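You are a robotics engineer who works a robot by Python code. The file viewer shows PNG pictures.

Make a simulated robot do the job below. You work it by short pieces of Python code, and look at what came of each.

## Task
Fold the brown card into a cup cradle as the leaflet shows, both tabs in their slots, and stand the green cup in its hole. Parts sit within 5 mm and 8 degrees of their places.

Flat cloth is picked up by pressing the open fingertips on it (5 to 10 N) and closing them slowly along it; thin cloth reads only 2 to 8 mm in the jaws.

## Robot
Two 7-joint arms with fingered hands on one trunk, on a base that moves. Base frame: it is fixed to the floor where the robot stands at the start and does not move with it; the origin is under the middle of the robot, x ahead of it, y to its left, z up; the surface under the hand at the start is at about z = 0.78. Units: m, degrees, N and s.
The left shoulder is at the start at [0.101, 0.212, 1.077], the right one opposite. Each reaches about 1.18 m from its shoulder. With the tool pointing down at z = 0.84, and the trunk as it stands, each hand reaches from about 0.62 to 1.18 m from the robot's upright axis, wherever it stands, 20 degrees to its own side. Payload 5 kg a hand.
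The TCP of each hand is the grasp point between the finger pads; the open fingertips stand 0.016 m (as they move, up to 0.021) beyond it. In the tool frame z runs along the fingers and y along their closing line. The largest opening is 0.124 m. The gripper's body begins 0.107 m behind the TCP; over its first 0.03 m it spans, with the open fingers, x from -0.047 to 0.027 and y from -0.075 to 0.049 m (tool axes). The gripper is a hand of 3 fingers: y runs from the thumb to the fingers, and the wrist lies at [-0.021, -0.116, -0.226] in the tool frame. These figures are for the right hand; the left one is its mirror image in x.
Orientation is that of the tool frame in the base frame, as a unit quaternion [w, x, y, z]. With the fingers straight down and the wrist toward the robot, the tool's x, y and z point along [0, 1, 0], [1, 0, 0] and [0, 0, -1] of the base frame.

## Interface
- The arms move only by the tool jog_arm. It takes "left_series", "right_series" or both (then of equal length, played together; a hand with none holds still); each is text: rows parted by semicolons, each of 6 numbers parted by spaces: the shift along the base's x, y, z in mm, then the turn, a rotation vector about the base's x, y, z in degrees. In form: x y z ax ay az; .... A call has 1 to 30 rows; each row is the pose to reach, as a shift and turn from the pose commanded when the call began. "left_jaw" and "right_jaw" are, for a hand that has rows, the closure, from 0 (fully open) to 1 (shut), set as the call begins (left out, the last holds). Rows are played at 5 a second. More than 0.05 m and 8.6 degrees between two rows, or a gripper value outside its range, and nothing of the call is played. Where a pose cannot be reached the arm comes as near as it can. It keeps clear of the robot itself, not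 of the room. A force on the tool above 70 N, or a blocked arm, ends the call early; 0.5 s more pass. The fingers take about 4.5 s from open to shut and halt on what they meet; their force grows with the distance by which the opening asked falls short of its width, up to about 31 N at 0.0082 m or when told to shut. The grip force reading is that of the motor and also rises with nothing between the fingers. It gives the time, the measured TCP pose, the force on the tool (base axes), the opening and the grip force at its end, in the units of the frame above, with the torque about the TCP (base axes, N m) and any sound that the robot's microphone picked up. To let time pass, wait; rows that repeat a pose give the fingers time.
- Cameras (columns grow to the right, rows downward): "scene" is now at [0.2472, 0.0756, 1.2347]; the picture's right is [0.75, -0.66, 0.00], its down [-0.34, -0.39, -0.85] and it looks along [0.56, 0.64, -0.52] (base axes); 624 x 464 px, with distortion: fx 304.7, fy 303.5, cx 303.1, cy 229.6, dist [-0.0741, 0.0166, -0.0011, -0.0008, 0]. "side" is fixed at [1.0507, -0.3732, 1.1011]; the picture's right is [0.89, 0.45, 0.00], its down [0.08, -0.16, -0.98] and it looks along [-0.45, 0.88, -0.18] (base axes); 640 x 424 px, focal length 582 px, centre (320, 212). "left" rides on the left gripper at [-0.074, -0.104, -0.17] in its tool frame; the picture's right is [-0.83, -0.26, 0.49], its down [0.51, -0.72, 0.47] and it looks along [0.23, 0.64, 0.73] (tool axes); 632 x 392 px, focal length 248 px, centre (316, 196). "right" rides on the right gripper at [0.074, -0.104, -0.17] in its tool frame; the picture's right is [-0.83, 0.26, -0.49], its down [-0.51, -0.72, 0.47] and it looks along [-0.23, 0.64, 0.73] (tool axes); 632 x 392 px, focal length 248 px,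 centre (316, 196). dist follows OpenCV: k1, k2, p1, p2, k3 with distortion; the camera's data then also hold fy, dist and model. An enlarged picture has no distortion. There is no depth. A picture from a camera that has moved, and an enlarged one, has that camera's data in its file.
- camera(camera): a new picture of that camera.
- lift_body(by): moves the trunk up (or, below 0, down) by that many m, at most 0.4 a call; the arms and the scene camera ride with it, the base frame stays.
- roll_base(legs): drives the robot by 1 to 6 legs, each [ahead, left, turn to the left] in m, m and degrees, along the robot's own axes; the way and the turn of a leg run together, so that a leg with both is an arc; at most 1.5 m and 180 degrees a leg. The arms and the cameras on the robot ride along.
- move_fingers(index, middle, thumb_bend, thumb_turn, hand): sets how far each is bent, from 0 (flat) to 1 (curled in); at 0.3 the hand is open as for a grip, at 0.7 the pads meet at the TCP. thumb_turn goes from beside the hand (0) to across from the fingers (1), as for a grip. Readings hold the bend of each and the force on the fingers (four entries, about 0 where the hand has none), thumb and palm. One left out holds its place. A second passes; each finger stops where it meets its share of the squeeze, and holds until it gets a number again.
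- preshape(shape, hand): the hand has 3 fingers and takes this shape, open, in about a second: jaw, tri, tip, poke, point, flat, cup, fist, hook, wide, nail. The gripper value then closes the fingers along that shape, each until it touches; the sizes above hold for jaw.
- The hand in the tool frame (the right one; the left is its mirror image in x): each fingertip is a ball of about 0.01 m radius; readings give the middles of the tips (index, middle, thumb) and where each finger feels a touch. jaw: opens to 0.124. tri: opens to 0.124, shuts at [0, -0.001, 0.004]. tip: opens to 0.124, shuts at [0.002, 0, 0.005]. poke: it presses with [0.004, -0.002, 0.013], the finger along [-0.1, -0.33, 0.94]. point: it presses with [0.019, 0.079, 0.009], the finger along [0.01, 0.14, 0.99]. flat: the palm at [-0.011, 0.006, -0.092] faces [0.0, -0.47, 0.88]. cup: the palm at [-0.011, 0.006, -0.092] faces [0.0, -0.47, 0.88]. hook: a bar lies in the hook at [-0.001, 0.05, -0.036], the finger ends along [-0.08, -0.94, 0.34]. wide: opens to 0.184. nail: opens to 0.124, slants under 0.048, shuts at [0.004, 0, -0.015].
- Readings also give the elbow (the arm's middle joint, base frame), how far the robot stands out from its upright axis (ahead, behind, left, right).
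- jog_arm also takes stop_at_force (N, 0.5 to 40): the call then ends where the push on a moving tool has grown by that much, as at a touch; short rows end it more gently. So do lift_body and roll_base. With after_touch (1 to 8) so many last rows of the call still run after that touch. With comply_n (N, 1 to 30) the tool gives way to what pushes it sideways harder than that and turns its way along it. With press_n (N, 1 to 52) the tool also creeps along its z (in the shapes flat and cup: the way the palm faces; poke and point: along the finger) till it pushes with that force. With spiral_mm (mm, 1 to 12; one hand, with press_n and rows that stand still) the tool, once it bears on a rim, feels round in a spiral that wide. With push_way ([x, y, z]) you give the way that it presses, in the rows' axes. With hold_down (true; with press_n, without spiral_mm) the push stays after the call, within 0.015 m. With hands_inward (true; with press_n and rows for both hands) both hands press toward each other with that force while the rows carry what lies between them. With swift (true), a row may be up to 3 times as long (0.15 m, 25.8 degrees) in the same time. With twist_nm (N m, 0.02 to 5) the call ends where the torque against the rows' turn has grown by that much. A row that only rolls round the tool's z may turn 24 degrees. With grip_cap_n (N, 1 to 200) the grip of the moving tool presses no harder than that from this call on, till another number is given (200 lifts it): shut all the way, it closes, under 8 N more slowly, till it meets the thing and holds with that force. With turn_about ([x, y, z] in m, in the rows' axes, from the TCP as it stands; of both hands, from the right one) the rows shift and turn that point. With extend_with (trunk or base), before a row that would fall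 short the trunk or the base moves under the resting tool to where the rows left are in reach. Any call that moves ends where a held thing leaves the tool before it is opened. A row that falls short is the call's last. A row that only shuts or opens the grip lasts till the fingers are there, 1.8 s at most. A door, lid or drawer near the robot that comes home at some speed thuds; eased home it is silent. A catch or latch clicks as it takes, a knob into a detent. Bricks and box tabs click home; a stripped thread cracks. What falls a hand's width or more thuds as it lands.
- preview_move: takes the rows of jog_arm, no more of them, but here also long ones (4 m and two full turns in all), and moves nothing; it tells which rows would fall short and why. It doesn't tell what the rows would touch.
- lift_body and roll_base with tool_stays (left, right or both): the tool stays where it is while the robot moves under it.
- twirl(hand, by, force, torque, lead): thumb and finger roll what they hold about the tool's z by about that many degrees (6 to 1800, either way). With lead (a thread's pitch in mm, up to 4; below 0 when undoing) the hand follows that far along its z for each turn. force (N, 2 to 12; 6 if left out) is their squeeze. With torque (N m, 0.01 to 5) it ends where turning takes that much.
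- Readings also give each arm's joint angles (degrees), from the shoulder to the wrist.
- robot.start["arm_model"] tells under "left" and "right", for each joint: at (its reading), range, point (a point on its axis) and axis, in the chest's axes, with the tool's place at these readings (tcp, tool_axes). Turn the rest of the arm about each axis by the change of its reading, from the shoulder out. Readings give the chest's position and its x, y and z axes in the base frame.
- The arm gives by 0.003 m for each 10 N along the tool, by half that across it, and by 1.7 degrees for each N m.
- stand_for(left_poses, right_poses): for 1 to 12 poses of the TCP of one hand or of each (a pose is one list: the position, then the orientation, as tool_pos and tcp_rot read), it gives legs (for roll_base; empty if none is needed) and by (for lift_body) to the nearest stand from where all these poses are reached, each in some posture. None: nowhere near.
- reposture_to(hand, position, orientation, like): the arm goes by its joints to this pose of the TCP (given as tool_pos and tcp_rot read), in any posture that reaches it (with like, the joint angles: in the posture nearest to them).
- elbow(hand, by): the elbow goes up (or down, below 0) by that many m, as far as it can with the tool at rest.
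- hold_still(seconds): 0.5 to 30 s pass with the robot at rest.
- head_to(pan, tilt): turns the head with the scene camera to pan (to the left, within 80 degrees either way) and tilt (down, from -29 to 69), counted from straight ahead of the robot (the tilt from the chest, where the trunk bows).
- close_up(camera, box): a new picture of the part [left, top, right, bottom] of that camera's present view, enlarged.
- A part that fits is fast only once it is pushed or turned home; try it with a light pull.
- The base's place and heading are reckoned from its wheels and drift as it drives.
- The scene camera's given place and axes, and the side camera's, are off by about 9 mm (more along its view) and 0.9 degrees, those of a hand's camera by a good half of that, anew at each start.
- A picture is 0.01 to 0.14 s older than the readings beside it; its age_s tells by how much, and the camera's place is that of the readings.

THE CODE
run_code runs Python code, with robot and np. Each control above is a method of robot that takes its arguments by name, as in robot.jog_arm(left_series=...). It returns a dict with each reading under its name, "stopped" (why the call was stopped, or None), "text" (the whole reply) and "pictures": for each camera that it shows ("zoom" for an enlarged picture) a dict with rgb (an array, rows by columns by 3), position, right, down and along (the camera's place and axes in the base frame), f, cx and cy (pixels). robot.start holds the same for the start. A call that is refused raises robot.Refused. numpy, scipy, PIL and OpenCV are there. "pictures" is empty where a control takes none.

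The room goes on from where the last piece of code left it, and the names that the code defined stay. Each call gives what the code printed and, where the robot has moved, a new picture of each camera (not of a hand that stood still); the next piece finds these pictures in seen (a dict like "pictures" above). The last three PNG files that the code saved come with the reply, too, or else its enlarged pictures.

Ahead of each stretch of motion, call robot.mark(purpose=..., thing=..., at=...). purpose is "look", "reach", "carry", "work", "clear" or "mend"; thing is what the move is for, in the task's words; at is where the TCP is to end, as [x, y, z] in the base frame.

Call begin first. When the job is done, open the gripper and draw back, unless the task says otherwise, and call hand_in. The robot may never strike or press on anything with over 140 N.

Request:
begin()

```text
The code runs in /workdir/runs/start0.
clock: 0.0
left_tool_pos: [0.4741, 0.6686, 1.0287]
left_tcp_rot: [0.0, 0.707, 0.708, 0.0]
left_force: [0.4, -0.6, -0.1]
left_ft_torque: [-0.03, 0.01, 0.02]
left_opening: 0.1238
left_grip_force: 0.1
left_shape: jaw
left_bend: [0.3, 0.3, 0.3, 0.97]
left_finger forces: [0.1, 0.0, 0.0, 0.0, 0.0, 0.1]
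left_fingertips: [[-0.0089, 0.0715, 0.0044], [0.0165, 0.0716, 0.005], [0.0004, -0.071, 0.0017]]
left_joint angles: [20.4, 66.6, 64.4, 112.6, 80.4, -103.2, 1.3]
left_elbow: [0.0688, 0.6637, 0.9211]
right_tool_pos: [0.6837, 0.037, 1.0742]
right_tcp_rot: [0.0, 0.707, 0.707, 0.0]
right_force: [-0.3, -0.5, 0.0]
right_ft_torque: [0.0, 0.03, 0.04]
right_opening: 0.1237
right_grip_force: 0.2
right_shape: jaw
right_bend: [0.3, 0.3, 0.3, 0.97]
right_finger forces: [0.0, 0.0, 0.0, 0.0, 0.0, 0.1]
right_fingertips: [[0.0091, 0.0707, 0.0039], [-0.0159, 0.0715, 0.0051], [0.0002, -0.0725, 0.0017]]
right_joint angles: [124.2, 22.5, -57.7, 113.6, 59.8, -115.2, 73.7]
right_elbow: [0.5571, -0.3641, 1.0763]
trunk travel left (down, up): [-0.265, 0.298]
robot x, y, heading: [-0.0008, -0.0029, 0.1]
stands out: [0.778, 0.298, 0.767, 0.453]
chest position: [0.0856, -0.0007, 1.088]
chest axes: [[0.8024, 0.0, -0.5967], [0.0, 1.0, 0.0], [0.5967, 0.0, 0.8024]]
head pan, tilt: [48.7, 31.5]
at 0 s; pictures: scene, right, left, side
```

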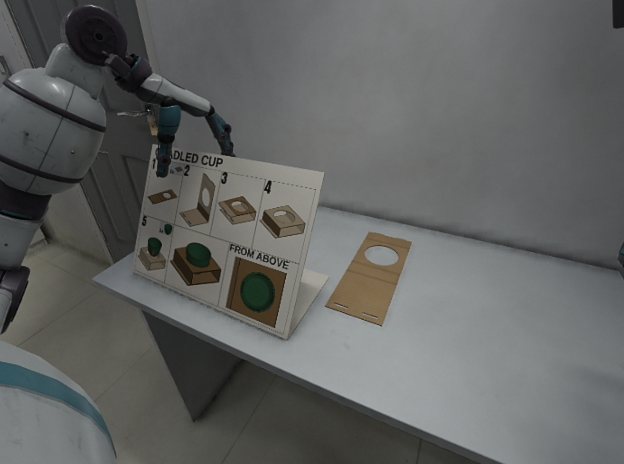

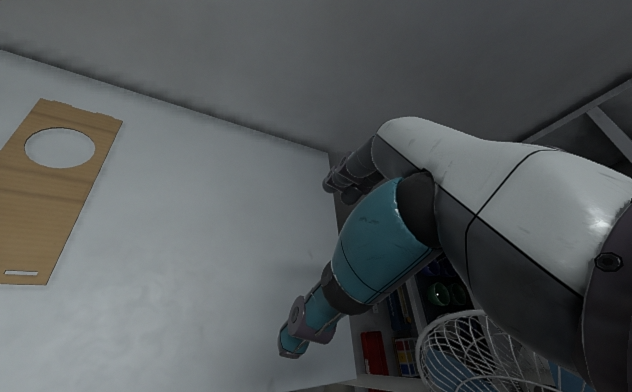

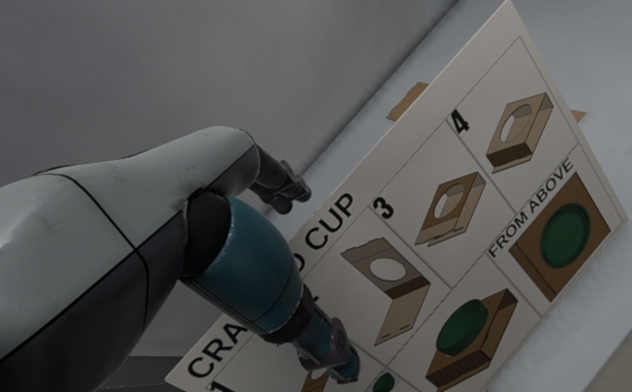

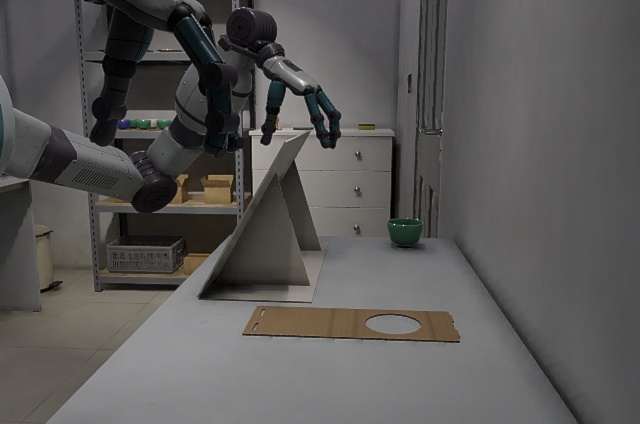

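```python
from PIL import Image
import os, json
print(robot.start.keys())
print(robot.start['arm_model'])
for k,p in robot.start['pictures'].items():
    print(k,{a:(b if a!='rgb' else b.shape) for a,b in p.items()})
def cu(cam,box,name):
    r=robot.close_up(camera=cam,box=box)
    p=r['pictures']['zoom']
    Image.fromarray(p['rgb']).save(name)
    return p
p=cu('scene',[125,135,335,345],'a.png')
print({a:(b if a!='rgb' else b.shape) for a,b in p.items()})
p=cu('scene',[135,155,235,240],'b.png')
p=cu('scene',[215,170,320,255],'c.png')
```

```text
dict_keys(['stopped', 'text', 'clock', 'left_tool_pos', 'left_tcp_rot', 'left_force', 'left_ft_torque', 'left_opening', 'left_grip_force', 'left_shape', 'left_bend', 'left_finger forces', 'left_fingertips', 'left_joint angles', 'left_elbow', 'right_tool_pos', 'right_tcp_rot', 'right_force', 'right_ft_torque', 'right_opening', 'right_grip_force', 'right_shape', 'right_bend', 'right_finger forces', 'right_fingertips', 'right_joint angles', 'right_elbow', 'trunk travel left (down, up)', 'robot x, y, heading', 'stands out', 'chest position', 'chest axes', 'head pan, tilt', 'pictures', 'arm_model'])
{'left': {'at': [20.4, 66.61, 64.37, 112.58, 80.41, -103.2, 1.29], 'range': [[-66.0, 170.0], [-23.0, 147.0], [-147.0, 147.0], [2.0, 144.0], [-164.0, 164.0], [-115.0, 115.0], [-172.0, 172.0]], 'point': [[0.02, 0.1279, 0.0], [0.02, 0.2117, 0.0], [0.0399, 0.3435, -0.0534], [0.0904, 0.6637, -0.1447], [0.1044, 0.6959, -0.0032], [0.1209, 0.6893, 0.2965], [0.1736, 0.6893, 0.2811]], 'axis': [[0.0, -1.0, 0.0], [0.9373, 0.0, 0.3486], [-0.1384, -0.9178, 0.372], [0.9834, -0.1717, -0.0579], [-0.055, 0.022, -0.9982], [-0.0064, -0.9997, -0.0216], [-0.9595, 0.0001, 0.2817]], 'slides': [False, False, False, False, False, False, False], 'tcp': [0.3483,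 0.668, 0.1847], 'tool_axes': [[0.0001, 1.0, 0.0001], [0.8024, -0.0001, 0.5968], [0.5968, 0.0, -0.8024]]}, 'right': {'at': [124.21, 22.47, -57.71, 113.59, 59.84, -115.17, 73.73], 'range': [[-66.0, 170.0], [-23.0, 147.0], [-147.0, 147.0], [2.0, 144.0], [-164.0, 164.0], [-115.0, 115.0], [-172.0, 172.0]], 'point': [[0.02, -0.128, 0.0], [0.02, -0.2117, 0.0], [0.1297, -0.2666, 0.0746], [0.3844, -0.3665, 0.2709], [0.3616, -0.2451, 0.3483], [0.2606, 0.0158, 0.4574], [0.3134, 0.0158, 0.4419]], 'axis': [[0.0, -1.0, 0.0], [0.5622, 0.0, -0.827], [0.7643, -0.3822, 0.5195], [-0.6441, -0.4937, 0.5843], [-0.3363, 0.8688, 0.3634], [0.2705, -0.2805, 0.921], [0.9595, -0.0002, -0.2819]], 'slides': [False, False, False, False, False, False, False], 'tcp': [0.4881, 0.0371, 0.3456], 'tool_axes': [[0.0003, 1.0, 0.0002], [0.8025, -0.0004, 0.5966], [0.5966, 0.0, -0.8025]]}}
scene {'position': array([0.2472, 0.0756, 1.2347]), 'right': array([ 0.7509, -0.6604,  0.    ]), 'down': array([-0.3446, -0.3919, -0.853 ]), 'along': array([ 0.5633,  0.6406, -0.5218]), 'f': 304.7, 'cx': 303.1, 'cy': 229.6, 'fy': 303.5, 'dist': array([-0.0741,  0.0166, -0.0011, -0.0008,  0.    ]), 'model': 'radial', 'age_s': 0.024, 'rgb': (464, 624, 3)}
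right {'position': array([0.5788, 0.1111, 1.2452]), 'right': array([ 0.2612, -0.8312,  0.4906]), 'down': array([-0.7224, -0.5055, -0.4717]), 'along': array([ 0.6402, -0.2312, -0.7326]), 'f': 248.2, 'cx': 316.0, 'cy': 196.0, 'age_s': 0.052, 'rgb': (392, 632, 3)}
left {'position': array([0.3708, 0.594 , 1.1994]), 'right': array([-0.2632, -0.83  , -0.4917]), 'down': array([-0.7202,  0.5082, -0.4723]), 'along': array([ 0.6419,  0.2298, -0.7316]), 'f': 248.2, 'cx': 316.0, 'cy': 196.0, 'age_s': 0.025, 'rgb': (392, 632, 3)}
side {'position': array([ 1.0507, -0.3732,  1.1011]), 'right': array([0.8907, 0.4545, 0.    ]), 'down': array([ 0.0819, -0.1606, -0.9836]), 'along': array([-0.4471,  0.8761, -0.1803]), 'f': 582.5, 'cx': 320.0, 'cy': 212.0, 'age_s': 0.094, 'rgb': (424, 640, 3)}
{'position': array([0.2472, 0.0756, 1.2347]), 'right': array([ 0.7509, -0.6604,  0.    ]), 'down': array([-0.3446, -0.3919, -0.853 ]), 'along': array([ 0.5633,  0.6406, -0.5218]), 'f': 641.3, 'cx': 471.7, 'cy': 205.6, 'age_s': 0.024, 'rgb': (458, 624, 3)}
at 0 s; pictures: a.png, b.png, c.png
```

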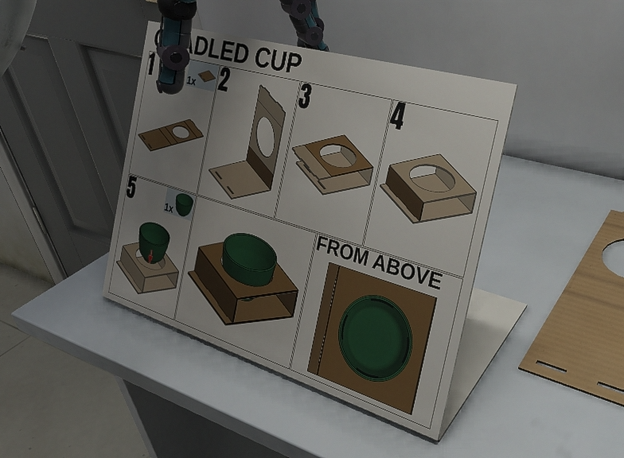

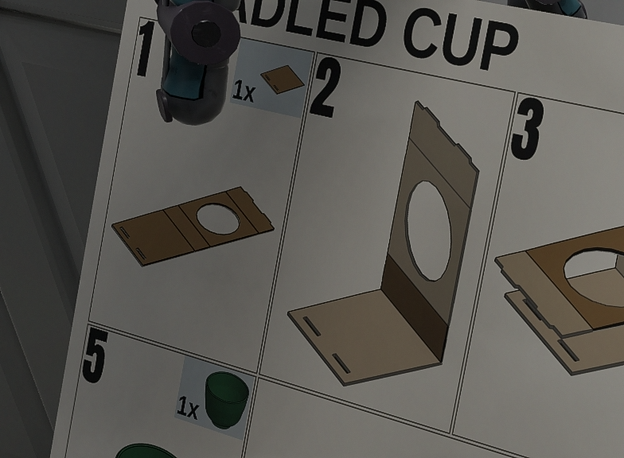

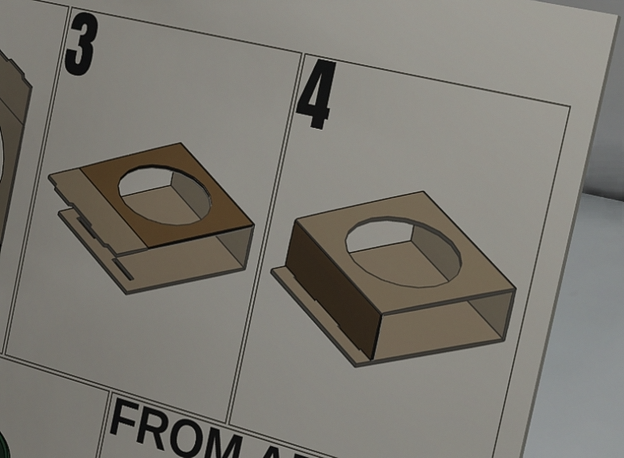

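```python
p=cu('scene',[130,215,300,335],'a.png')
pS=cu('scene',[310,220,430,335],'b.png')
pD=cu('side',[230,270,480,380],'c.png')
for p in (pS,pD): print({a:(b if a!='rgb' else b.shape) for a,b in p.items()})
```

```text
{'position': array([0.2472, 0.0756, 1.2347]), 'right': array([ 0.7509, -0.6604,  0.    ]), 'down': array([-0.3446, -0.3919, -0.853 ]), 'along': array([ 0.5633,  0.6406, -0.5218]), 'f': 1182.6, 'cx': 46.4, 'cy': 37.5, 'age_s': 0.024, 'rgb': (458, 624, 3)}
{'position': array([ 1.0507, -0.3732,  1.1011]), 'right': array([0.8907, 0.4545, 0.    ]), 'down': array([ 0.0819, -0.1606, -0.9836]), 'along': array([-0.4471,  0.8761, -0.1803]), 'f': 1491.1, 'cx': 230.4, 'cy': -77.3, 'age_s': 0.094, 'rgb': (424, 640, 3)}
at 0 s; pictures: a.png, b.png, c.png
```

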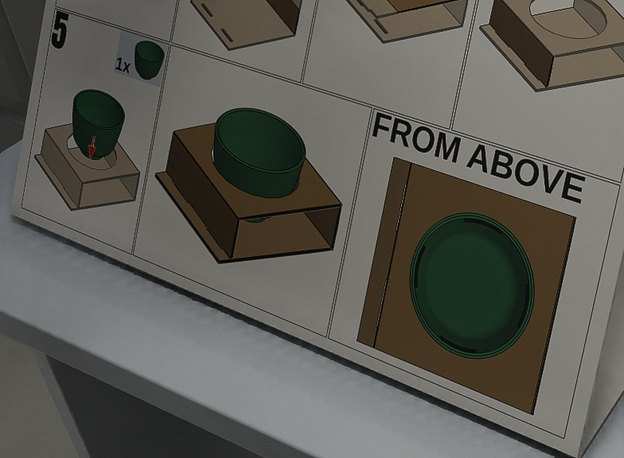

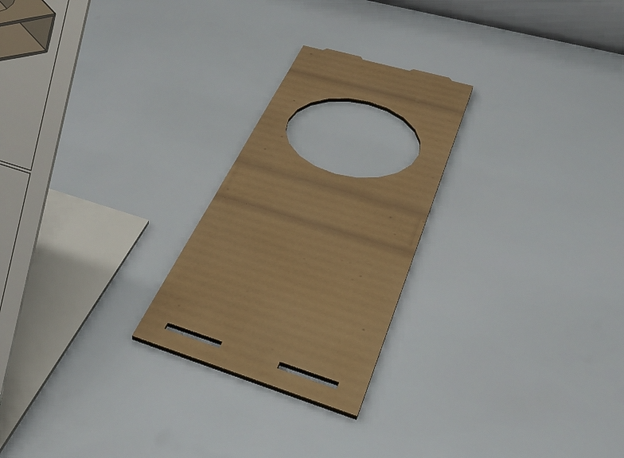

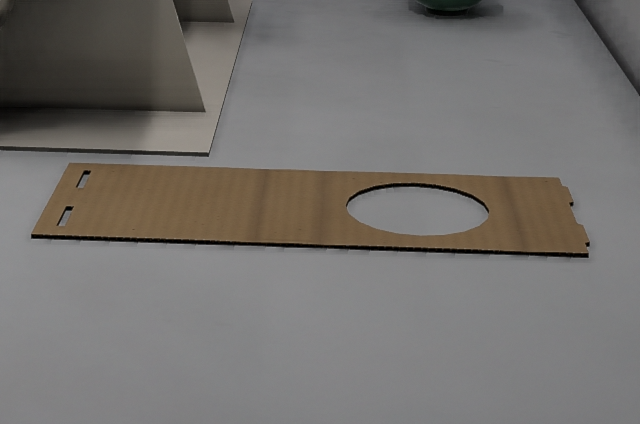

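```python
import cv2
def ray(p,u,v):
    fx=p['f']; fy=p.get('fy',fx)
    x=(u-p['cx'])/fx; y=(v-p['cy'])/fy
    if 'dist' in p and p['dist'] is not None:
        K=np.array([[fx,0,p['cx']],[0,fy,p['cy']],[0,0,1]])
        x,y=cv2.undistortPoints(np.array([[[u,v]]],float),K,np.array(p['dist'],float))[0,0]
    d=np.array(p['right'])*x+np.array(p['down'])*y+np.array(p['along'])
    return np.array(p['position']),d/np.linalg.norm(d)
def onz(p,u,v,z):
    o,d=ray(p,u,v); return o+d*(z-o[2])/d[2]
def proj(p,X):
    X=np.array(X,float)-np.array(p['position'])
    x=X@np.array(p['right']);y=X@np.array(p['down']);z=X@np.array(p['along'])
    x/=z;y/=z
    if 'dist' in p:
        k1,k2,p1,p2,k3=p['dist']; r2=x*x+y*y
        s=1+k1*r2+k2*r2*r2+k3*r2**3
        x,y=x*s+2*p1*x*y+p2*(r2+2*x*x), y*s+p1*(r2+2*y*y)+2*p2*x*y
    return np.array([p['cx']+p['f']*x,p['cy']+p.get('fy',p['f'])*y])
def tri(*obs):
    A=np.zeros((3,3));b=np.zeros(3)
    rs=[ray(*o) for o in obs]
    for o,d in rs:
        M=np.eye(3)-np.outer(d,d);A+=M;b+=M@o
    X=np.linalg.solve(A,b)
    return X,[round(float(np.linalg.norm(np.cross(X-o,d)))*1000,1) for o,d in rs]
np.set_printoptions(precision=4,suppress=True,linewidth=160)
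cS={'nl':(132.5,337),'nr':(356.5,415),'fr':(472.5,86),'fl':(303,45.5)}
cD={'nl':(69.5,163),'nr':(31,235),'fr':(588.5,253.5),'fl':(559,178)}
for k in cS:
    print(k,tri((pS,*cS[k]),(pD,*cD[k])),onz(pS,*cS[k],.783),onz(pD,*cD[k],.783))
pR=cu('right',[0,80,150,300],'a.png')
pC=cu('side',[360,195,450,265],'b.png')
p=cu('side',[420,295,480,350],'c.png')
```

```text
nl (array([0.563 , 0.3685, 0.7909]), [3.7, 3.7]) [0.5721 0.3776 0.783 ] [0.5531 0.379  0.783 ]
nr (array([0.6071, 0.2635, 0.7903]), [4.1, 4.1]) [0.6171 0.2703 0.783 ] [0.5986 0.2705 0.783 ]
fr (array([0.8846, 0.3744, 0.7943]), [6.9, 6.9]) [0.9122 0.3892 0.783 ] [0.8791 0.3848 0.783 ]
fl (array([0.8408, 0.4801, 0.7944]), [7.0, 7.0]) [0.867  0.4991 0.783 ] [0.8347 0.4923 0.783 ]
at 0 s; pictures: a.png, b.png, c.png
```

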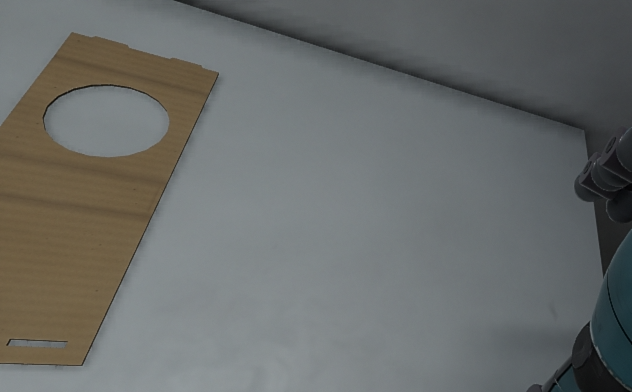

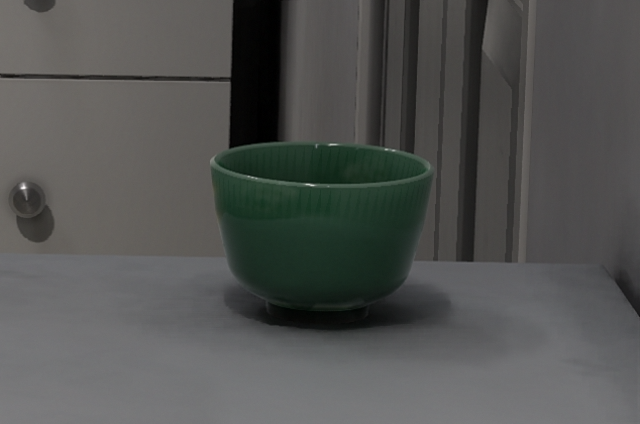

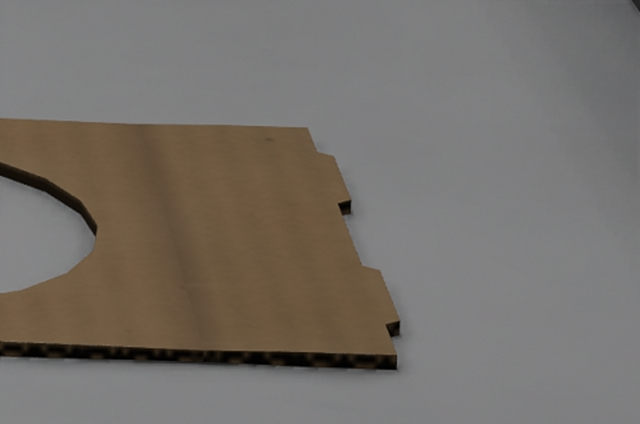

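```python
cR={'nr':(82.5,364.5),'fr':(218.5,72),'fl':(72,32.5)}
for k in cR:
    print(k,onz(pR,*cR[k],.783),tri((pR,*cR[k]),(pD,*cD[k])),tri((pR,*cR[k]),(pS,*cS[k])))
# aspect by PnP
from scipy.optimize import least_squares
from scipy.spatial.transform import Rotation as Rot
def fitrect(p,c,W=0.117):
    K=np.array([[p['f'],0,p['cx']],[0,p['f'],p['cy']],[0,0,1]])
    im=np.array([c[k] for k in ('nl','nr','fr','fl')],float)
    best=None
    for L in np.arange(.27,.33,.0005):
        ob=np.array([[0,W,0],[0,0,0],[L,0,0],[L,W,0]],float)
        ok,rv,tv=cv2.solvePnP(ob,im,K,None,flags=cv2.SOLVEPNP_IPPE)
        rv,tv=cv2.solvePnPRefineLM(ob,im,K,None,rv,tv)
        e=np.abs(cv2.projectPoints(ob,rv,tv,K,None)[0][:,0]-im).mean()
        if best is None or e<best[0]: best=(e,L,rv,tv)
    e,L,rv,tv=best
    Rc=np.array([p['right'],p['down'],p['along']]).T
    R=Rc@cv2.Rodrigues(rv)[0]; t=Rc@tv[:,0]+p['position']
    print(e,L,'\n',R,t)
fitrect(pS,cS);fitrect(pD,cD)
def rect(p,c,L=.303,W=.117,s=4000):
    im=np.array([c[k] for k in ('nl','nr','fr','fl')],np.float32)
    ob=(np.array([[0,0],[0,W],[L,W],[L,0]])+.01)*s
    H=cv2.getPerspectiveTransform(im,ob.astype(np.float32))
    return cv2.warpPerspective(p['rgb'],H,(int((L+.025)*s),int((W+.02)*s)),flags=cv2.INTER_CUBIC)
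a=np.vstack([rect(pS,cS),rect(pD,cD)])
a=np.clip(a*1.5,0,255).astype(np.uint8)
Image.fromarray(a).save('a.png')
```

```text
nr [0.6106 0.2696 0.783 ] (array([0.6073, 0.2648, 0.7881]), [4.0, 4.0]) (array([0.61  , 0.2666, 0.7916]), [0.0, 0.0])
fr [0.8913 0.3825 0.783 ] (array([0.8834, 0.3761, 0.7895]), [3.3, 3.3]) (array([0.8749, 0.37  , 0.8077]), [1.7, 1.7])
fl [0.8476 0.4883 0.783 ] (array([0.8401, 0.4793, 0.7904]), [3.1, 3.1]) (array([0.836 , 0.4752, 0.804 ]), [3.1, 3.1])
0.25269493027335166 0.30600000000000005 
 [[ 0.928  -0.3714 -0.0297]
 [ 0.3716  0.9284  0.0018]
 [ 0.027  -0.0127  0.9995]] [0.6171 0.2703 0.7827]
0.08705283437116407 0.30750000000000005 
 [[ 0.9236 -0.3832  0.005 ]
 [ 0.3832  0.9236 -0.0038]
 [-0.0031  0.0054  1.    ]] [0.5922 0.2795 0.7786]
at 0 s; pictures: a.png
```

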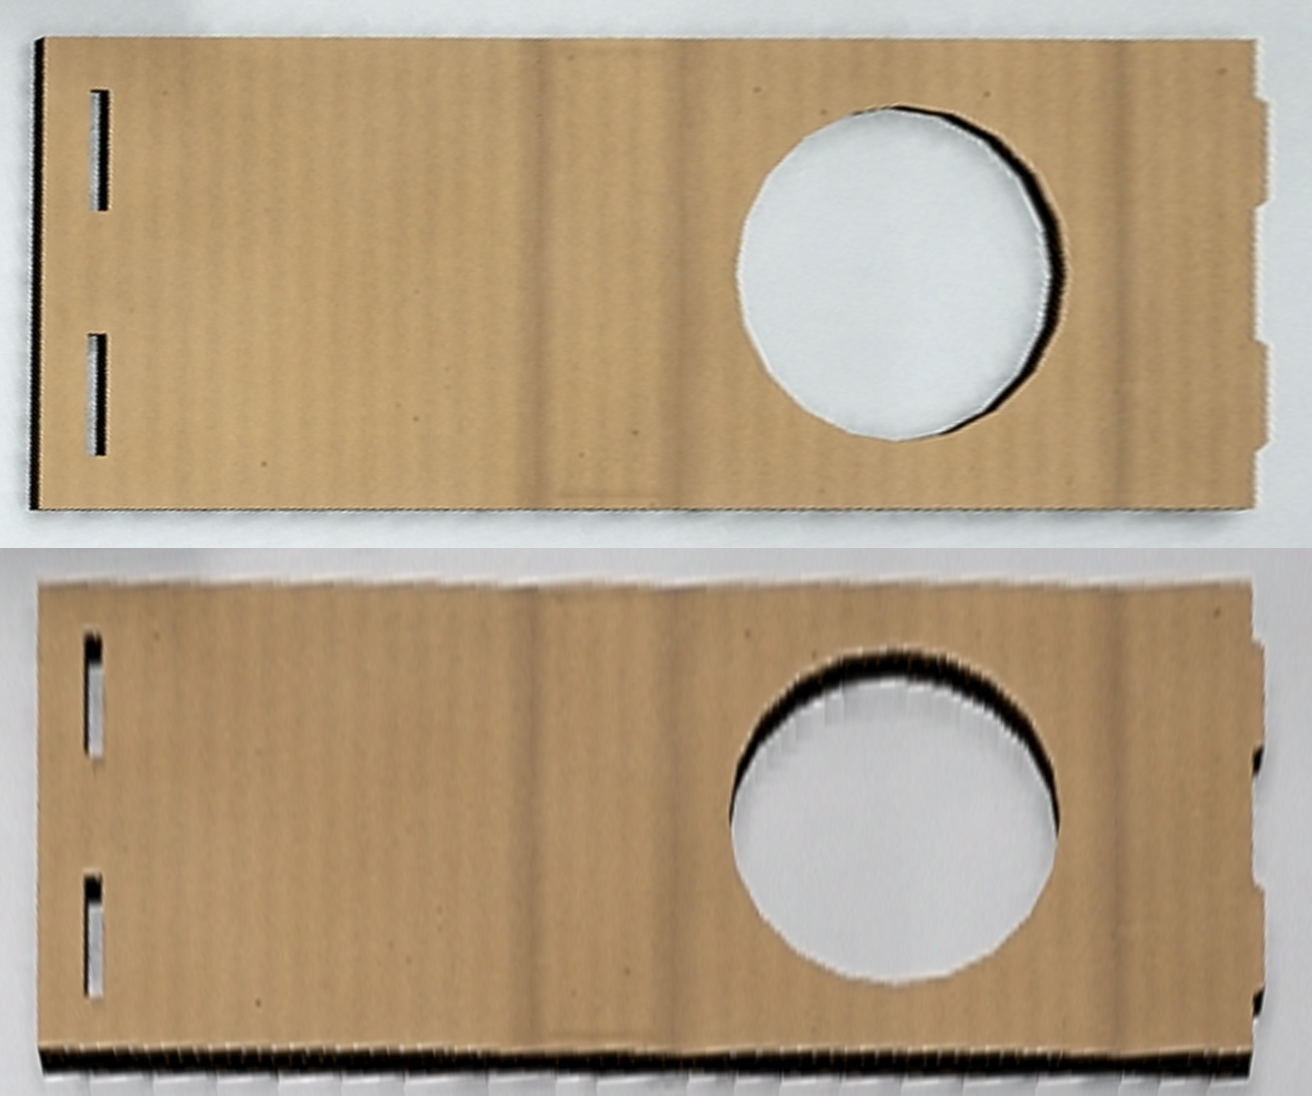

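```python
S0=robot.start['pictures']['scene'];D0=robot.start['pictures']['side'];R0=robot.start['pictures']['right'];L0=robot.start['pictures']['left']
print('table front (scene)',onz(S0,93,280,.78),onz(S0,490,455,.78))
print('table front (side)',onz(D0,46,423,.78),onz(D0,200,268,.78),onz(D0,232,235,.78))
print('table back (side)',onz(D0,578,423,.78),onz(D0,453,238,.78))
print('table back (scene)',onz(S0,330,207,.78),onz(S0,615,272,.78))
print('table back (right)',onz(R0,0,50,.78),onz(R0,328,152,.78),'front right',onz(R0,357,378,.78))
print('leaflet foot',tri((S0,287,339),(D0,199,298)),tri((S0,329,276),(D0,312,301)))
print('leaflet top right',tri((S0,324,172),(D0,304,134)),tri((S0,324,172),(L0,508,0)))
print('leaflet top left',tri((S0,152,144),(D0,311,130)),tri((S0,152,144),(L0,165,380)))
print('leaflet foot left',onz(S0,132,274,.78),onz(D0,326,251,.78))
c=onz(pC,318,312,.78);print('cup',c); dist=(c-pC['position'])@pC['along'];print(dist,222/pC['f']*dist,(312-164)/pC['f']*dist/np.cos(np.radians(12)))
cu('side',[210,0,360,160],'a.png');cu('side',[70,0,260,170],'b.png');cu('side',[185,85,255,165],'c.png');
```

```text
table front (scene) [0.2254 0.7853 0.78  ] [0.5438 0.0365 0.78  ]
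table front (side) [ 0.5502 -0.0117  0.78  ] [0.3232 0.5229 0.78  ] [0.2031 0.8006 0.78  ]
table back (side) [1.037  0.2367 0.78  ] [0.7069 1.0199 0.78  ]
table back (scene) [0.8975 0.6823 0.78  ] [ 1.181  -0.0256  0.78  ]
table back (right) [0.8944 0.5955 0.78  ] [ 1.1598 -0.0241  0.78  ] front right [ 0.6504 -0.2336  0.78  ]
leaflet foot (array([0.4569, 0.3565, 0.7906]), [3.2, 3.2]) (array([0.6314, 0.4256, 0.7929]), [4.4, 4.4])
leaflet top right (array([0.6093, 0.4315, 1.0506]), [6.7, 6.7]) (array([0.5912, 0.4182, 1.0457]), [6.5, 6.5])
leaflet top left (array([0.433 , 0.7947, 1.0492]), [3.0, 3.0]) (array([0.4284, 0.8027, 1.0509]), [7.1, 7.1])
leaflet foot left [0.3031 0.7481 0.78  ] [0.4866 0.7617 0.78  ]
cup [0.6297 0.8821 0.78  ]
1.3458884498303774 0.08468785914864765 0.057719890866582836
at 0 s; pictures: a.png, b.png, c.png
```

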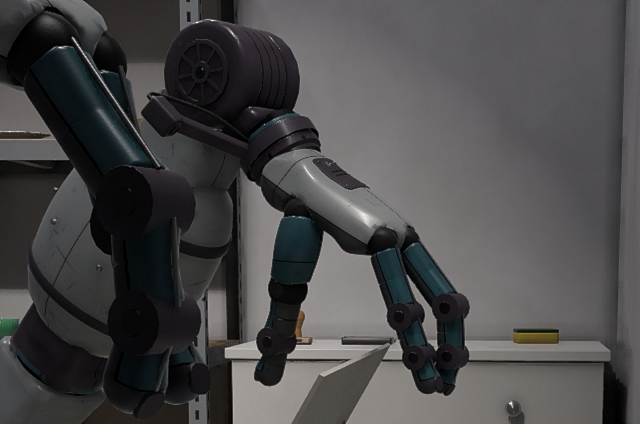

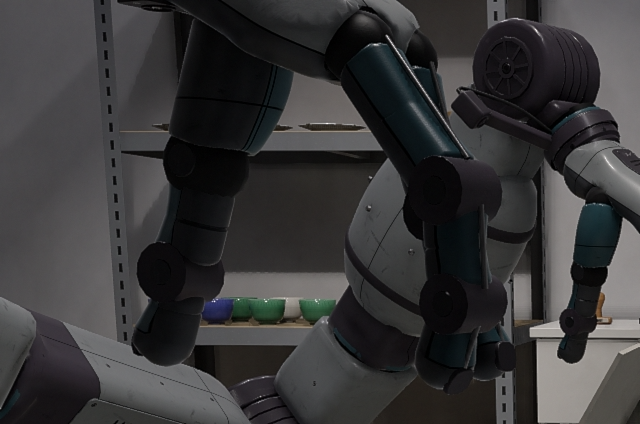

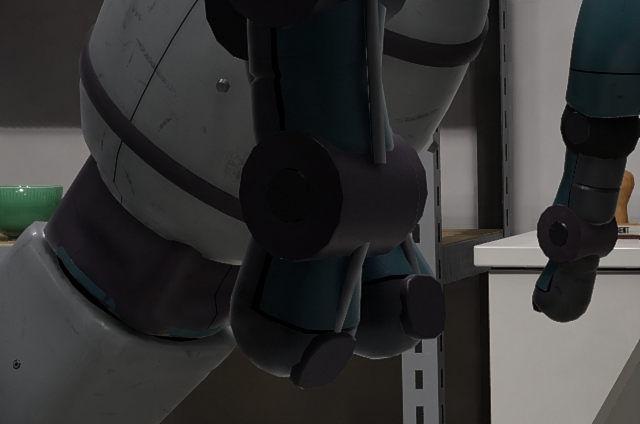

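```python
AM=robot.start['arm_model']
def q2R(q): return Rot.from_quat([q[1],q[2],q[3],q[0]]).as_matrix()
def R2q(R):
    q=Rot.from_matrix(R).as_quat(); return [float(q[3]),float(q[0]),float(q[1]),float(q[2])]
def rv(ax,deg): 
    ax=np.array(ax,float); return Rot.from_rotvec(ax/np.linalg.norm(ax)*np.radians(deg)).as_matrix()
def fk(h,q,cp,cR):
    m=AM[h];R=np.eye(3);t=np.zeros(3);pts=[];axs=[]
    for i in range(7):
        p=np.array(m['point'][i]);pts.append(R@p+t);axs.append(R@np.array(m['axis'][i]))
        Ri=rv(m['axis'][i],q[i]-m['at'][i])
        t=t+R@(p-Ri@p);R=R@Ri
    P=R@np.array(m['tcp'])+t;T=R@np.array(m['tool_axes']).T
    return cR@P+cp,cR@T,np.array(pts)@cR.T+cp,np.array(axs)@cR.T
s=robot.start
cp=np.array(s['chest position']);cRm=np.array(s['chest axes']).T
for h in('left','right'):
    P,T,pts,_=fk(h,s[h+'_joint angles'],cp,cRm);print(P,'\n',T,'\n',pts)
r=robot.preview_move(left_series='0 0 100 0 0 0; 300 -250 100 0 0 22')
print(r)
Rdown=np.array([[0,1,0],[1,0,0],[0,0,-1.]]).T
Rc=rv([0,0,1],22);O=np.array([.586,.3215,.78])
def C(a,b,z): return O+Rc@np.array([a,b,z])/1000
RH=Rc@rv([0,0,1],70)@Rdown
print(robot.stand_for(left_poses=[list(C(279,0,-10))+R2q(Rc@Rdown),list(C(-50,0,50))+R2q(Rc@Rdown),list(C(50,0,160))+R2q(Rc@Rdown)],right_poses=[list(C(60,-160,0))+R2q(RH),list(C(0,-160,40))+R2q(RH)]))
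```

```text
[0.4752 0.6673 1.0285] 
 [[-0.0002  1.      0.0006]
 [ 1.      0.0002  0.0002]
 [ 0.0002  0.0006 -1.    ]] 
 [[0.1016 0.1272 1.0761]
 [0.1016 0.211  1.0761]
 [0.0857 0.3428 1.0213]
 [0.0718 0.663  0.9179]
 [0.1674 0.6952 1.0231]
 [0.3593 0.6885 1.2539]
 [0.3924 0.6885 1.2101]]
[0.6837 0.0359 1.0741] 
 [[ 0.001   0.9999  0.0003]
 [ 1.     -0.001  -0.0006]
 [-0.0006  0.0003 -0.9999]] 
 [[ 0.1016 -0.1287  1.0761]
 [ 0.1016 -0.2124  1.0761]
 [ 0.2342 -0.2674  1.0704]
 [ 0.5556 -0.3674  1.0759]
 [ 0.5835 -0.2461  1.1517]
 [ 0.5677  0.0148  1.2995]
 [ 0.6008  0.0148  1.2556]]
{'stopped': None, 'text': 'every row is in reach\nleft fingertips at the last pose, as now bent (base frame): [[0.844, 0.436, 1.125], [0.835, 0.459, 1.124], [0.708, 0.391, 1.127]]', 'every row is in reach': '', 'left fingertips at the last pose, as now bent (base frame)': [[0.844, 0.436, 1.125], [0.835, 0.459, 1.124], [0.708, 0.391, 1.127]], 'pictures': {}}
{'stopped': None, 'text': 'legs: []\nby: 0.1', 'legs': [], 'by': 0.1, 'pictures': {}}
at 0 s; pictures: scene, side
```

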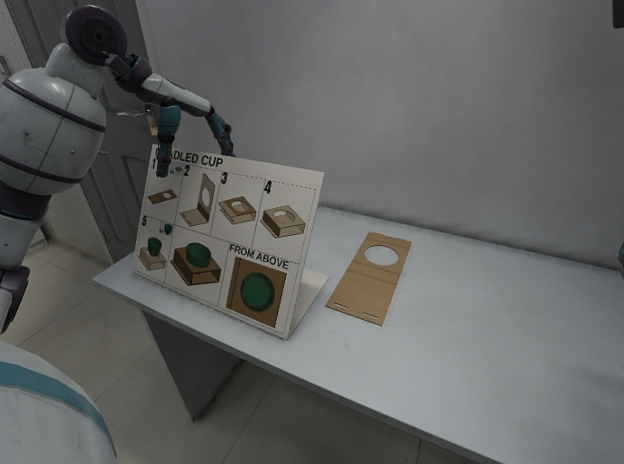

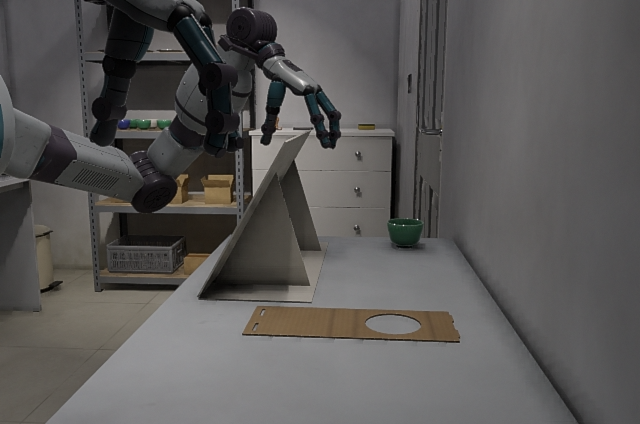

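```python
RT=rv([0,0,1],23)
def uv(X): return RT.T@np.array(X,float)
def xy(u,v,z): return RT@np.array([u,v,z],float)
for nm,px,z in [('basket rim',(470,312),.45),('basket rim',(420,360),.45),('shelf bottom',(400,378),.1),('shelf/wall',(600,105),1.0)]:
    print(nm,uv(onz(R0,*px,z)))
o,d=ray(R0,590,103);o=uv(o);d=uv(d);print('shelf post at wall',o+d*(1.05-o[0])/d[0])
cu('right',[340,200,632,392],'a.png');
def iks(h,P,T,cp,cR,n=40,seed=0):
    rg=np.array(AM[h]['range']);rng=np.random.default_rng(seed);out=[]
    for k in range(n):
        q=np.array([rng.uniform(0,130),rng.uniform(-10,90),rng.uniform(-90,90),rng.uniform(30,120),rng.uniform(-90,90),rng.uniform(-100,30),rng.uniform(-90,90)])
        q,e=ik(h,P,T,cp,cR,q)
        if e<1e-3: out.append(q)
    return out
def ik(h,P,T,cp,cR,q,it=40):
    rg=np.array(AM[h]['range']);q=np.array(q,float)
    for i in range(it):
        p,t,pts,ax=fk(h,q,cp,cR)
        e=np.r_[P-p,.3*Rot.from_matrix(T@t.T).as_rotvec()]
        if np.linalg.norm(e)<2e-4:break
        J=np.vstack([np.cross(ax,p-pts).T,.3*ax.T])
        dq=J.T@np.linalg.solve(J@J.T+1e-4*np.eye(6),e);dq*=min(1,.4/np.abs(dq).max())
        q=np.clip(q+np.degrees(dq),rg[:,0]+2,rg[:,1]-2)
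    return q,np.linalg.norm(e)
for (bu,bv,hd) in [(.05,-.25,23),(.05,-.35,30)]:
  Rb=rv([0,0,1],hd);cp=xy(bu,bv,1.33)+Rb@[.04,0,0];cRm=Rb@rv([0,1,0],10)
  print('==',bu,bv,hd)
  for h,P,T in [('left',C(279,0,-10),Rc@Rdown),('left',C(-50,0,50),Rc@Rdown),('right',C(60,-160,0),RH)]:
    S=iks(h,P,T,cp,cRm,12)
    E=[uv(fk(h,q,cp,cRm)[2][3]) for q in S]
    print(h,uv(P))
    for i in np.argsort([e[1] for e in E])[::3]: print('  ',S[i].round(),E[i].round(2))
```

```text
basket rim [ 0.6296 -1.4559  0.45  ]
basket rim [ 0.4754 -1.022   0.45  ]
shelf bottom [ 0.3729 -1.2418  0.1   ]
shelf/wall [-102.6338  199.2222    1.    ]
shelf post at wall [ 1.05   -1.0024  1.2359]
== 0.05 -0.25 23
left [0.944  0.0621 0.77  ]
   [100. -13. 139.  68. -55. -31. -94.] [ 0.58 -0.12  1.3 ]
   [ 42.   7.   5.  69.   9. -65.  -9.] [0.39 0.02 0.94]
   [ 47.  27. -29.  68.  29. -57.  15.] [0.39 0.17 1.  ]
   [ 65.  40. -72.  69.  46. -44.  37.] [0.43 0.25 1.12]
left [0.615  0.0678 0.83  ]
   [ 17. -19.  32. 125.   2. -90. -38.] [ 0.19 -0.17  0.87]
   [  5.  11.  11. 125.  16. -84.  -4.] [0.11 0.06 0.86]
   [-64. 119.  29. 125.  14. -45. 105.] [0.35 0.37 1.36]
right [ 0.7222 -0.094   0.78  ]
   [ 66.  20. -82.  87.  61. -47.  -4.] [ 0.49 -0.6   1.07]
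   [ 104.    6. -140.   87.   61.   -5.   44.] [ 0.59 -0.48  1.33]
   [ 32.  -4. -27.  87.  30. -80. -39.] [ 0.32 -0.41  0.9 ]
== 0.05 -0.35 30
left [0.944  0.0621 0.77  ]
   [ 75. -19.  87.  57. -38. -52. -65.] [ 0.52 -0.2   1.13]
   [ 53.  -5.  29.  57.  -3. -62. -33.] [ 0.43 -0.11  1.  ]
   [ 49.  13.  -7.  57.  21. -59. -11.] [0.39 0.01 0.99]
   [ 78.  36. -93.  57.  66. -32.  26.] [0.43 0.16 1.17]
left [0.615  0.0678 0.83  ]
   [ 25. -16.  37. 117.   5. -93. -46.] [ 0.24 -0.23  0.88]
   [ 10.  16.  11. 117.  25. -83.  -9.] [0.1  0.01 0.87]
   [-64. 117.  31. 117.  19. -33.  92.] [0.27 0.31 1.36]
right [ 0.7222 -0.094   0.78  ]
   [ 59.  16. -71.  83.  52. -53.  -2.] [ 0.51 -0.61  1.03]
   [ 43.   6. -45.  83.  38. -68. -19.] [ 0.41 -0.54  0.94]
   [ 34.  -7. -26.  83.  25. -77. -33.] [ 0.34 -0.45  0.91]
   [ 29. -21.  -9.  83.  11. -81. -49.] [ 0.29 -0.36  0.92]
at 0 s; pictures: a.png
```

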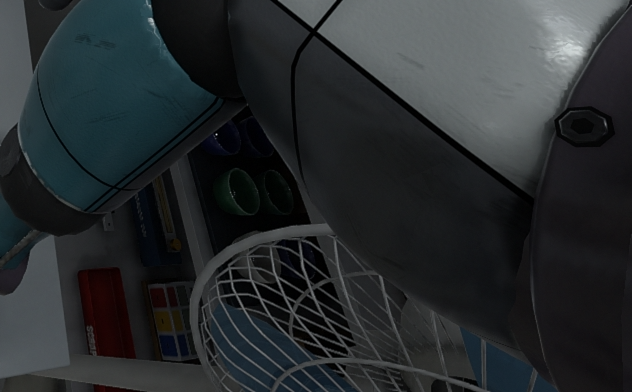

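```python
def show(r,hands=('left','right')):
    global st
    st=r
    print('stopped:',r['stopped'],'t',r.get('clock'))
    for h in hands:
        print(h,'pos',r[h+'_tool_pos'],'F',r[h+'_force'],'T',r[h+'_ft_torque'],'open',r[h+'_opening'],'gf',r[h+'_grip_force'],'ff',r[h+'_finger forces'],'bend',r[h+'_bend'])
        print('   q',r[h+'_joint angles'],'elbow uv',uv(r[h+'_elbow']).round(3),'tips',r[h+'_fingertips'])
        for k in r:
            if k.startswith(h) and 'touch' in k: print('  ',k,r[k])
    for k in r:
        if 'sound' in k or 'hear' in k: print(k,r[k])
robot.mark(purpose='reach',thing='brown card',at=[0.474,0.669,1.27])
r=robot.lift_body(by=0.24);print(r['text'])
robot.mark(purpose='look',thing='floor beside the table',at=r['right_tool_pos'])
r=robot.head_to(pan=-55,tilt=50);st=r
```

```text
clock: 3.5
left_tool_pos: [0.4758, 0.6688, 1.2678]
left_tcp_rot: [0.001, 0.707, 0.708, -0.001]
left_force: [0.5, 0.0, -0.5]
left_ft_torque: [0.01, 0.05, 0.0]
left_opening: 0.1238
left_grip_force: 0.1
left_shape: jaw
left_bend: [0.3, 0.3, 0.3, 0.97]
left_finger forces: [0.0, 0.0, 0.0, 0.0, 0.0, 0.0]
left_fingertips: [[-0.0089, 0.0715, 0.0044], [0.0165, 0.0716, 0.005], [0.0004, -0.071, 0.0017]]
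left_joint angles: [21.4, 66.2, 46.6, 108.4, 74.1, -105.0, 0.7]
left_elbow: [0.0809, 0.6615, 1.1485]
right_tool_pos: [0.684, 0.0371, 1.3129]
right_tcp_rot: [0.002, 0.707, 0.707, -0.001]
right_force: [0.1, -0.3, 0.3]
right_ft_torque: [-0.03, 0.03, 0.01]
right_opening: 0.1237
right_grip_force: 0.1
right_shape: jaw
right_bend: [0.3, 0.3, 0.3, 0.97]
right_finger forces: [0.0, 0.1, 0.0, 0.0, 0.1, 0.0]
right_fingertips: [[0.0091, 0.0707, 0.0039], [-0.0159, 0.0715, 0.0051], [0.0002, -0.0725, 0.0017]]
right_joint angles: [101.9, 19.2, -53.4, 106.4, 51.8, -115.1, 64.6]
right_elbow: [0.5052, -0.3395, 1.2855]
trunk travel left (down, up): [-0.505, 0.058]
robot x, y, heading: [-0.0007, -0.0029, 0.1]
stands out: [0.779, 0.26, 0.765, 0.427]
chest position: [0.0287, 0.0008, 1.3248]
chest axes: [[0.9467, -0.0001, -0.3221], [0.0001, 1.0, -0.0002], [0.3221, 0.0002, 0.9467]]
head pan, tilt: [48.7, 31.5]
at 6 s; pictures: scene, right, left, side
```

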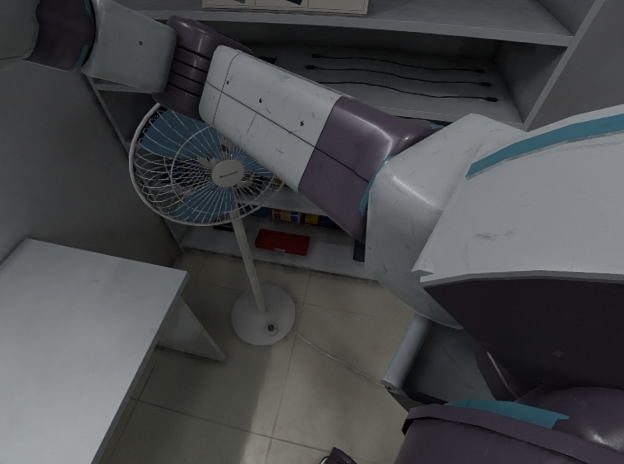

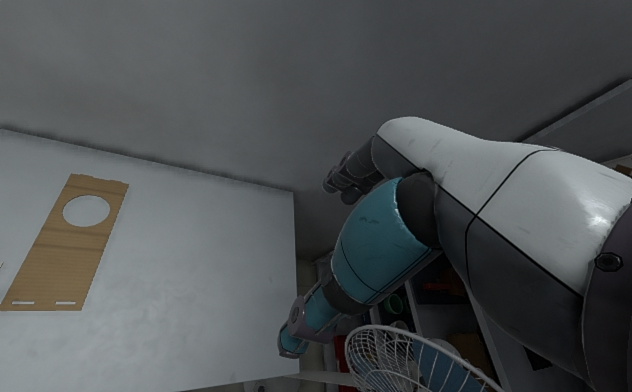

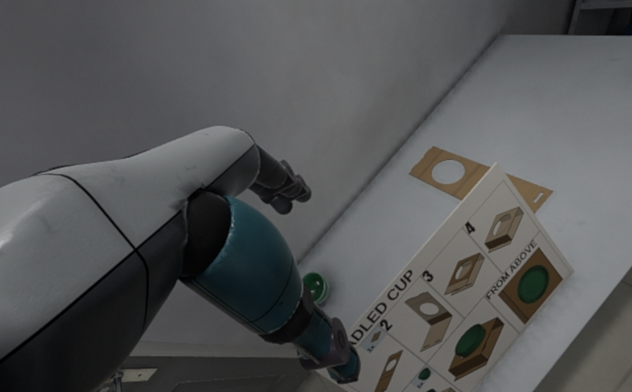

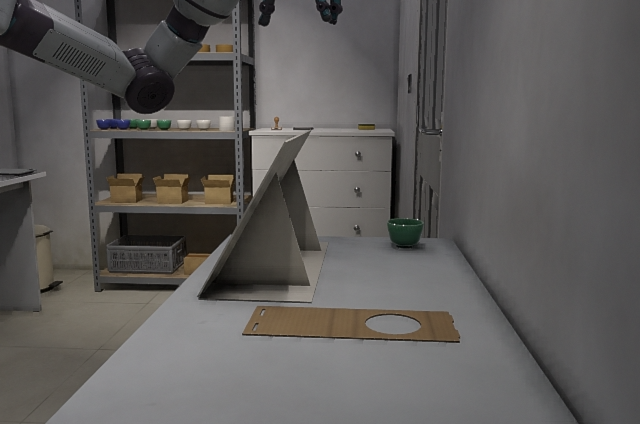

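```python
S1=seen['scene'];R1=seen['right'];L1=seen['left']
print(S1['position'])
fb=onz(S1,263,315,0.02);print('fan base',uv(fb))
for z in(.8,.9,1.0,1.1): print(z,'hub',uv(onz(S1,228,174,z)),'pole',uv(onz(S1,236,215,z-.2)),'rimL',uv(onz(S1,130,160,z)),'rimR',uv(onz(S1,285,180,z)),'R1',uv(onz(R1,346,345,z)))
print('table corner',uv(onz(S1,187,272,.78)),uv(onz(S1,30,238,.78)),'leg',uv(onz(S1,225,360,0)),'cord',uv(onz(S1,385,385,0)),'shelf',uv(onz(S1,365,280,0)))
print('base bit',onz(S1,335,450,.15))
pR1=cu('right',[0,165,135,320],'a.png');pL1=cu('left',[400,135,565,220],'b.png');pL1c=cu('left',[280,260,350,315],'c.png')
```

```text
[ 0.1436 -0.0698  1.4665]
fan base [ 0.4372 -0.7109  0.02  ]
0.8 hub [ 0.5216 -0.8543  0.8   ] pole [ 0.5257 -0.8479  0.6   ] rimL [ 0.9062 -0.8587  0.8   ] rimR [ 0.3244 -0.8637  0.8   ] R1 [ 0.5552 -0.6159  0.8   ]
0.9 hub [ 0.4591 -0.7442  0.9   ] pole [ 0.4772 -0.7639  0.7   ] rimL [ 0.786  -0.7479  0.9   ] rimR [ 0.2915 -0.7521  0.9   ] R1 [ 0.5582 -0.5439  0.9   ]
1.0 hub [ 0.3966 -0.634   1.    ] pole [ 0.4286 -0.6799  0.8   ] rimL [ 0.6658 -0.6371  1.    ] rimR [ 0.2585 -0.6406  1.    ] R1 [ 0.5612 -0.472   1.    ]
1.1 hub [ 0.334  -0.5239  1.1   ] pole [ 0.38  -0.596  0.9  ] rimL [ 0.5455 -0.5263  1.1   ] rimR [ 0.2256 -0.5291  1.1   ] R1 [ 0.5642 -0.4001  1.1   ]
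table corner [ 0.4955 -0.4736  0.78  ] [ 1.0237 -0.477   0.78  ] leg [ 0.5512 -0.4628  0.    ] cord [-0.1878 -0.5064  0.    ] shelf [-0.051  -1.0346  0.    ]
base bit [ 0.0864 -0.1887  0.15  ]
at 6 s; pictures: a.png, b.png, c.png
```

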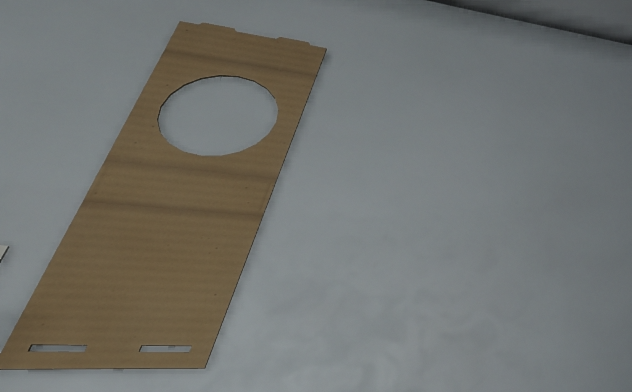

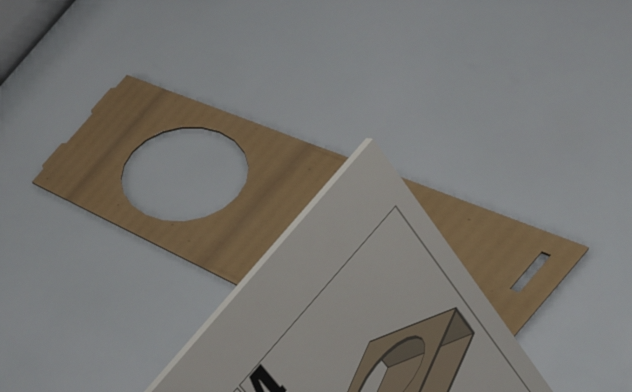

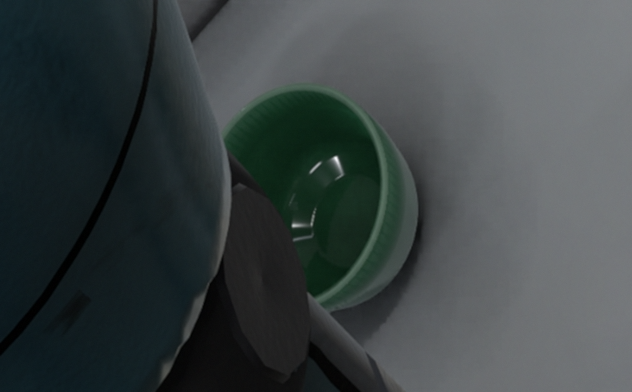

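```python
obs=[(S1,130,160),(S1,140,195),(S1,165,218),(S1,200,224),(S1,240,214),(S1,275,190),(S1,140,125),(S1,157,104),
     (R0,415,350),(R0,425,326),(R0,450,314),(R0,483,311),(R0,422,380),(R1,346,345),(R1,355,328),(R1,380,326),(R1,430,340),(R1,480,370),(R1,357,385)]
def res(x):
    c=x[:3];n=np.array([np.cos(x[3]),np.sin(x[3]),0]);o_=[]
    for ob in obs:
        o,d=ray(*ob);o=uv(o);d=uv(d);X=o+d*((c-o)@n)/(d@n);o_.append(np.linalg.norm(X-c)-x[4])
    return o_
f=least_squares(res,[.42,-.66,1.0,1.8,.2]);print(f.x,np.degrees(f.x[3]),np.abs(f.fun).max())
print('card',tri((pR1,326,48.5),(pL1,127,75.5),(pR,218.5,72)),tri((pR1,180,21.5),(pL1,33,182),(pR,72,32.5)),tri((pR1,205.5,367.5),(pL1,588.5,248.5),(pR,82.5,364.5)))
def chest(bu,bv,hd):
    Rb=rv([0,0,1],hd);return xy(bu,bv,1.325)+Rb@[.029,0,0],Rb@rv([0,1,0],18.8)
Rpin=Rc@rv([0,0,1],90)@Rdown
bax=Rc[:,1];aax=Rc[:,0]
cp,cRm=chest(.07,.10,25)
for h,P,T in [('left',C(-20,10,0),rv(bax,-8)@Rc@Rdown),('left',C(-170,10,20),rv(bax,-8)@Rc@Rdown),('left',C(70,0,25),Rc@Rdown),('right',C(214,-50,-12),Rpin),('right',C(182,-50,71),rv(bax,-60)@Rpin),('right',C(60,-170,0),Rpin),('right',C(200,-170,110),Rpin)]:
    S=iks(h,P,T,cp,cRm,16)
    E=[uv(fk(h,q,cp,cRm)[2][3]) for q in S]
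    print(h,uv(P))
    for i in np.argsort([e[1] for e in E])[::3]: print('  ',S[i].round(),E[i].round(2))
```

```text
[ 0.4364 -0.6694  0.9917  2.2539  0.2043] 129.14063704375315 0.013313090168071667
card (array([0.8989, 0.3902, 0.7612]), [2.6, 7.3, 6.7]) (array([0.8538, 0.4998, 0.7611]), [3.3, 7.8, 6.5]) (array([0.6083, 0.2724, 0.764 ]), [3.2, 6.9, 4.9])
left [0.6452 0.0773 0.78  ]
   [  9. -21. -15. 115. -25. -64.   1.] [0.07 0.13 0.88]
   [  9. -21. -15. 115. -25. -64.   1.] [0.07 0.13 0.88]
   [  9. -19. -17. 115. -25. -65.   4.] [0.08 0.15 0.87]
   [ 28.  14. -44. 115. -14. -79.  44.] [0.21 0.41 0.86]
left [0.4952 0.0799 0.8   ]
   [-13. -21. -23. 131. -29. -60.  -1.] [-0.09  0.12  0.92]
   [-13. -21. -23. 131. -29. -60.  -1.] [-0.09  0.12  0.92]
   [-11. -17. -24. 131. -30. -62.   3.] [-0.08  0.15  0.91]
   [ 19.  21. -53. 131. -24. -87.  51.] [0.13 0.46 0.86]
   [ 42.  31. -77. 131. -14. -95.  75.] [0.28 0.53 0.93]
left [0.735  0.0658 0.805 ]
   [ 26. -21. -12. 104. -23. -77.   4.] [0.21 0.14 0.88]
   [ 26. -21. -12. 104. -23. -77.   4.] [0.21 0.14 0.88]
   [ 26. -21. -12. 104. -23. -77.   4.] [0.21 0.14 0.88]
   [ 38.   5. -36. 104.  -5. -85.  34.] [0.29 0.34 0.87]
   [ 48.  16. -52. 104.   5. -85.  51.] [0.36 0.43 0.92]
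right [0.8781 0.0132 0.768 ]
   [ 74.  27. -63.  59. -86.  65. 109.] [ 0.5  -0.28  1.08]
   [ 61.  14. -24.  59.  61. -84. -75.] [ 0.46 -0.2   0.99]
   [ 58.   5.  -7.  59.  46. -92. -80.] [ 0.46 -0.14  0.97]
right [0.8461 0.0138 0.851 ]
   [ 74.  49. -87. 103.  -5. -19.   3.] [ 0.42 -0.44  1.13]
   [ 52.  44. -57. 103.  28. -23. -45.] [ 0.35 -0.42  1.03]
   [ 44.  39. -44. 103.  37. -27. -62.] [ 0.32 -0.39  0.98]
   [  31.   21.  -19.  103. -135.   43.   88.] [ 0.26 -0.27  0.89]
   [  32.  -21.   21.  103.   33.  -73. -134.] [0.25 0.05 0.89]
right [ 0.7221 -0.104   0.78  ]
   [ 57.  49. -53.  90. -89.  65. 116.] [ 0.36 -0.44  1.07]
   [ 38.  22.  -7.  90.  61. -97. -72.] [ 0.31 -0.28  0.91]
right [ 0.862  -0.1065  0.89  ]
   [ 74.  39. -53.  71. -85.  77. 112.] [ 0.47 -0.38  1.11]
   [ 61.  23. -16.  71.  66. -98. -71.] [ 0.45 -0.27  1.01]
   [109. -20. 117.  71. 105.  92.  39.] [0.58 0.04 1.3 ]
at 6 s; pictures: none, as the robot has not moved
```

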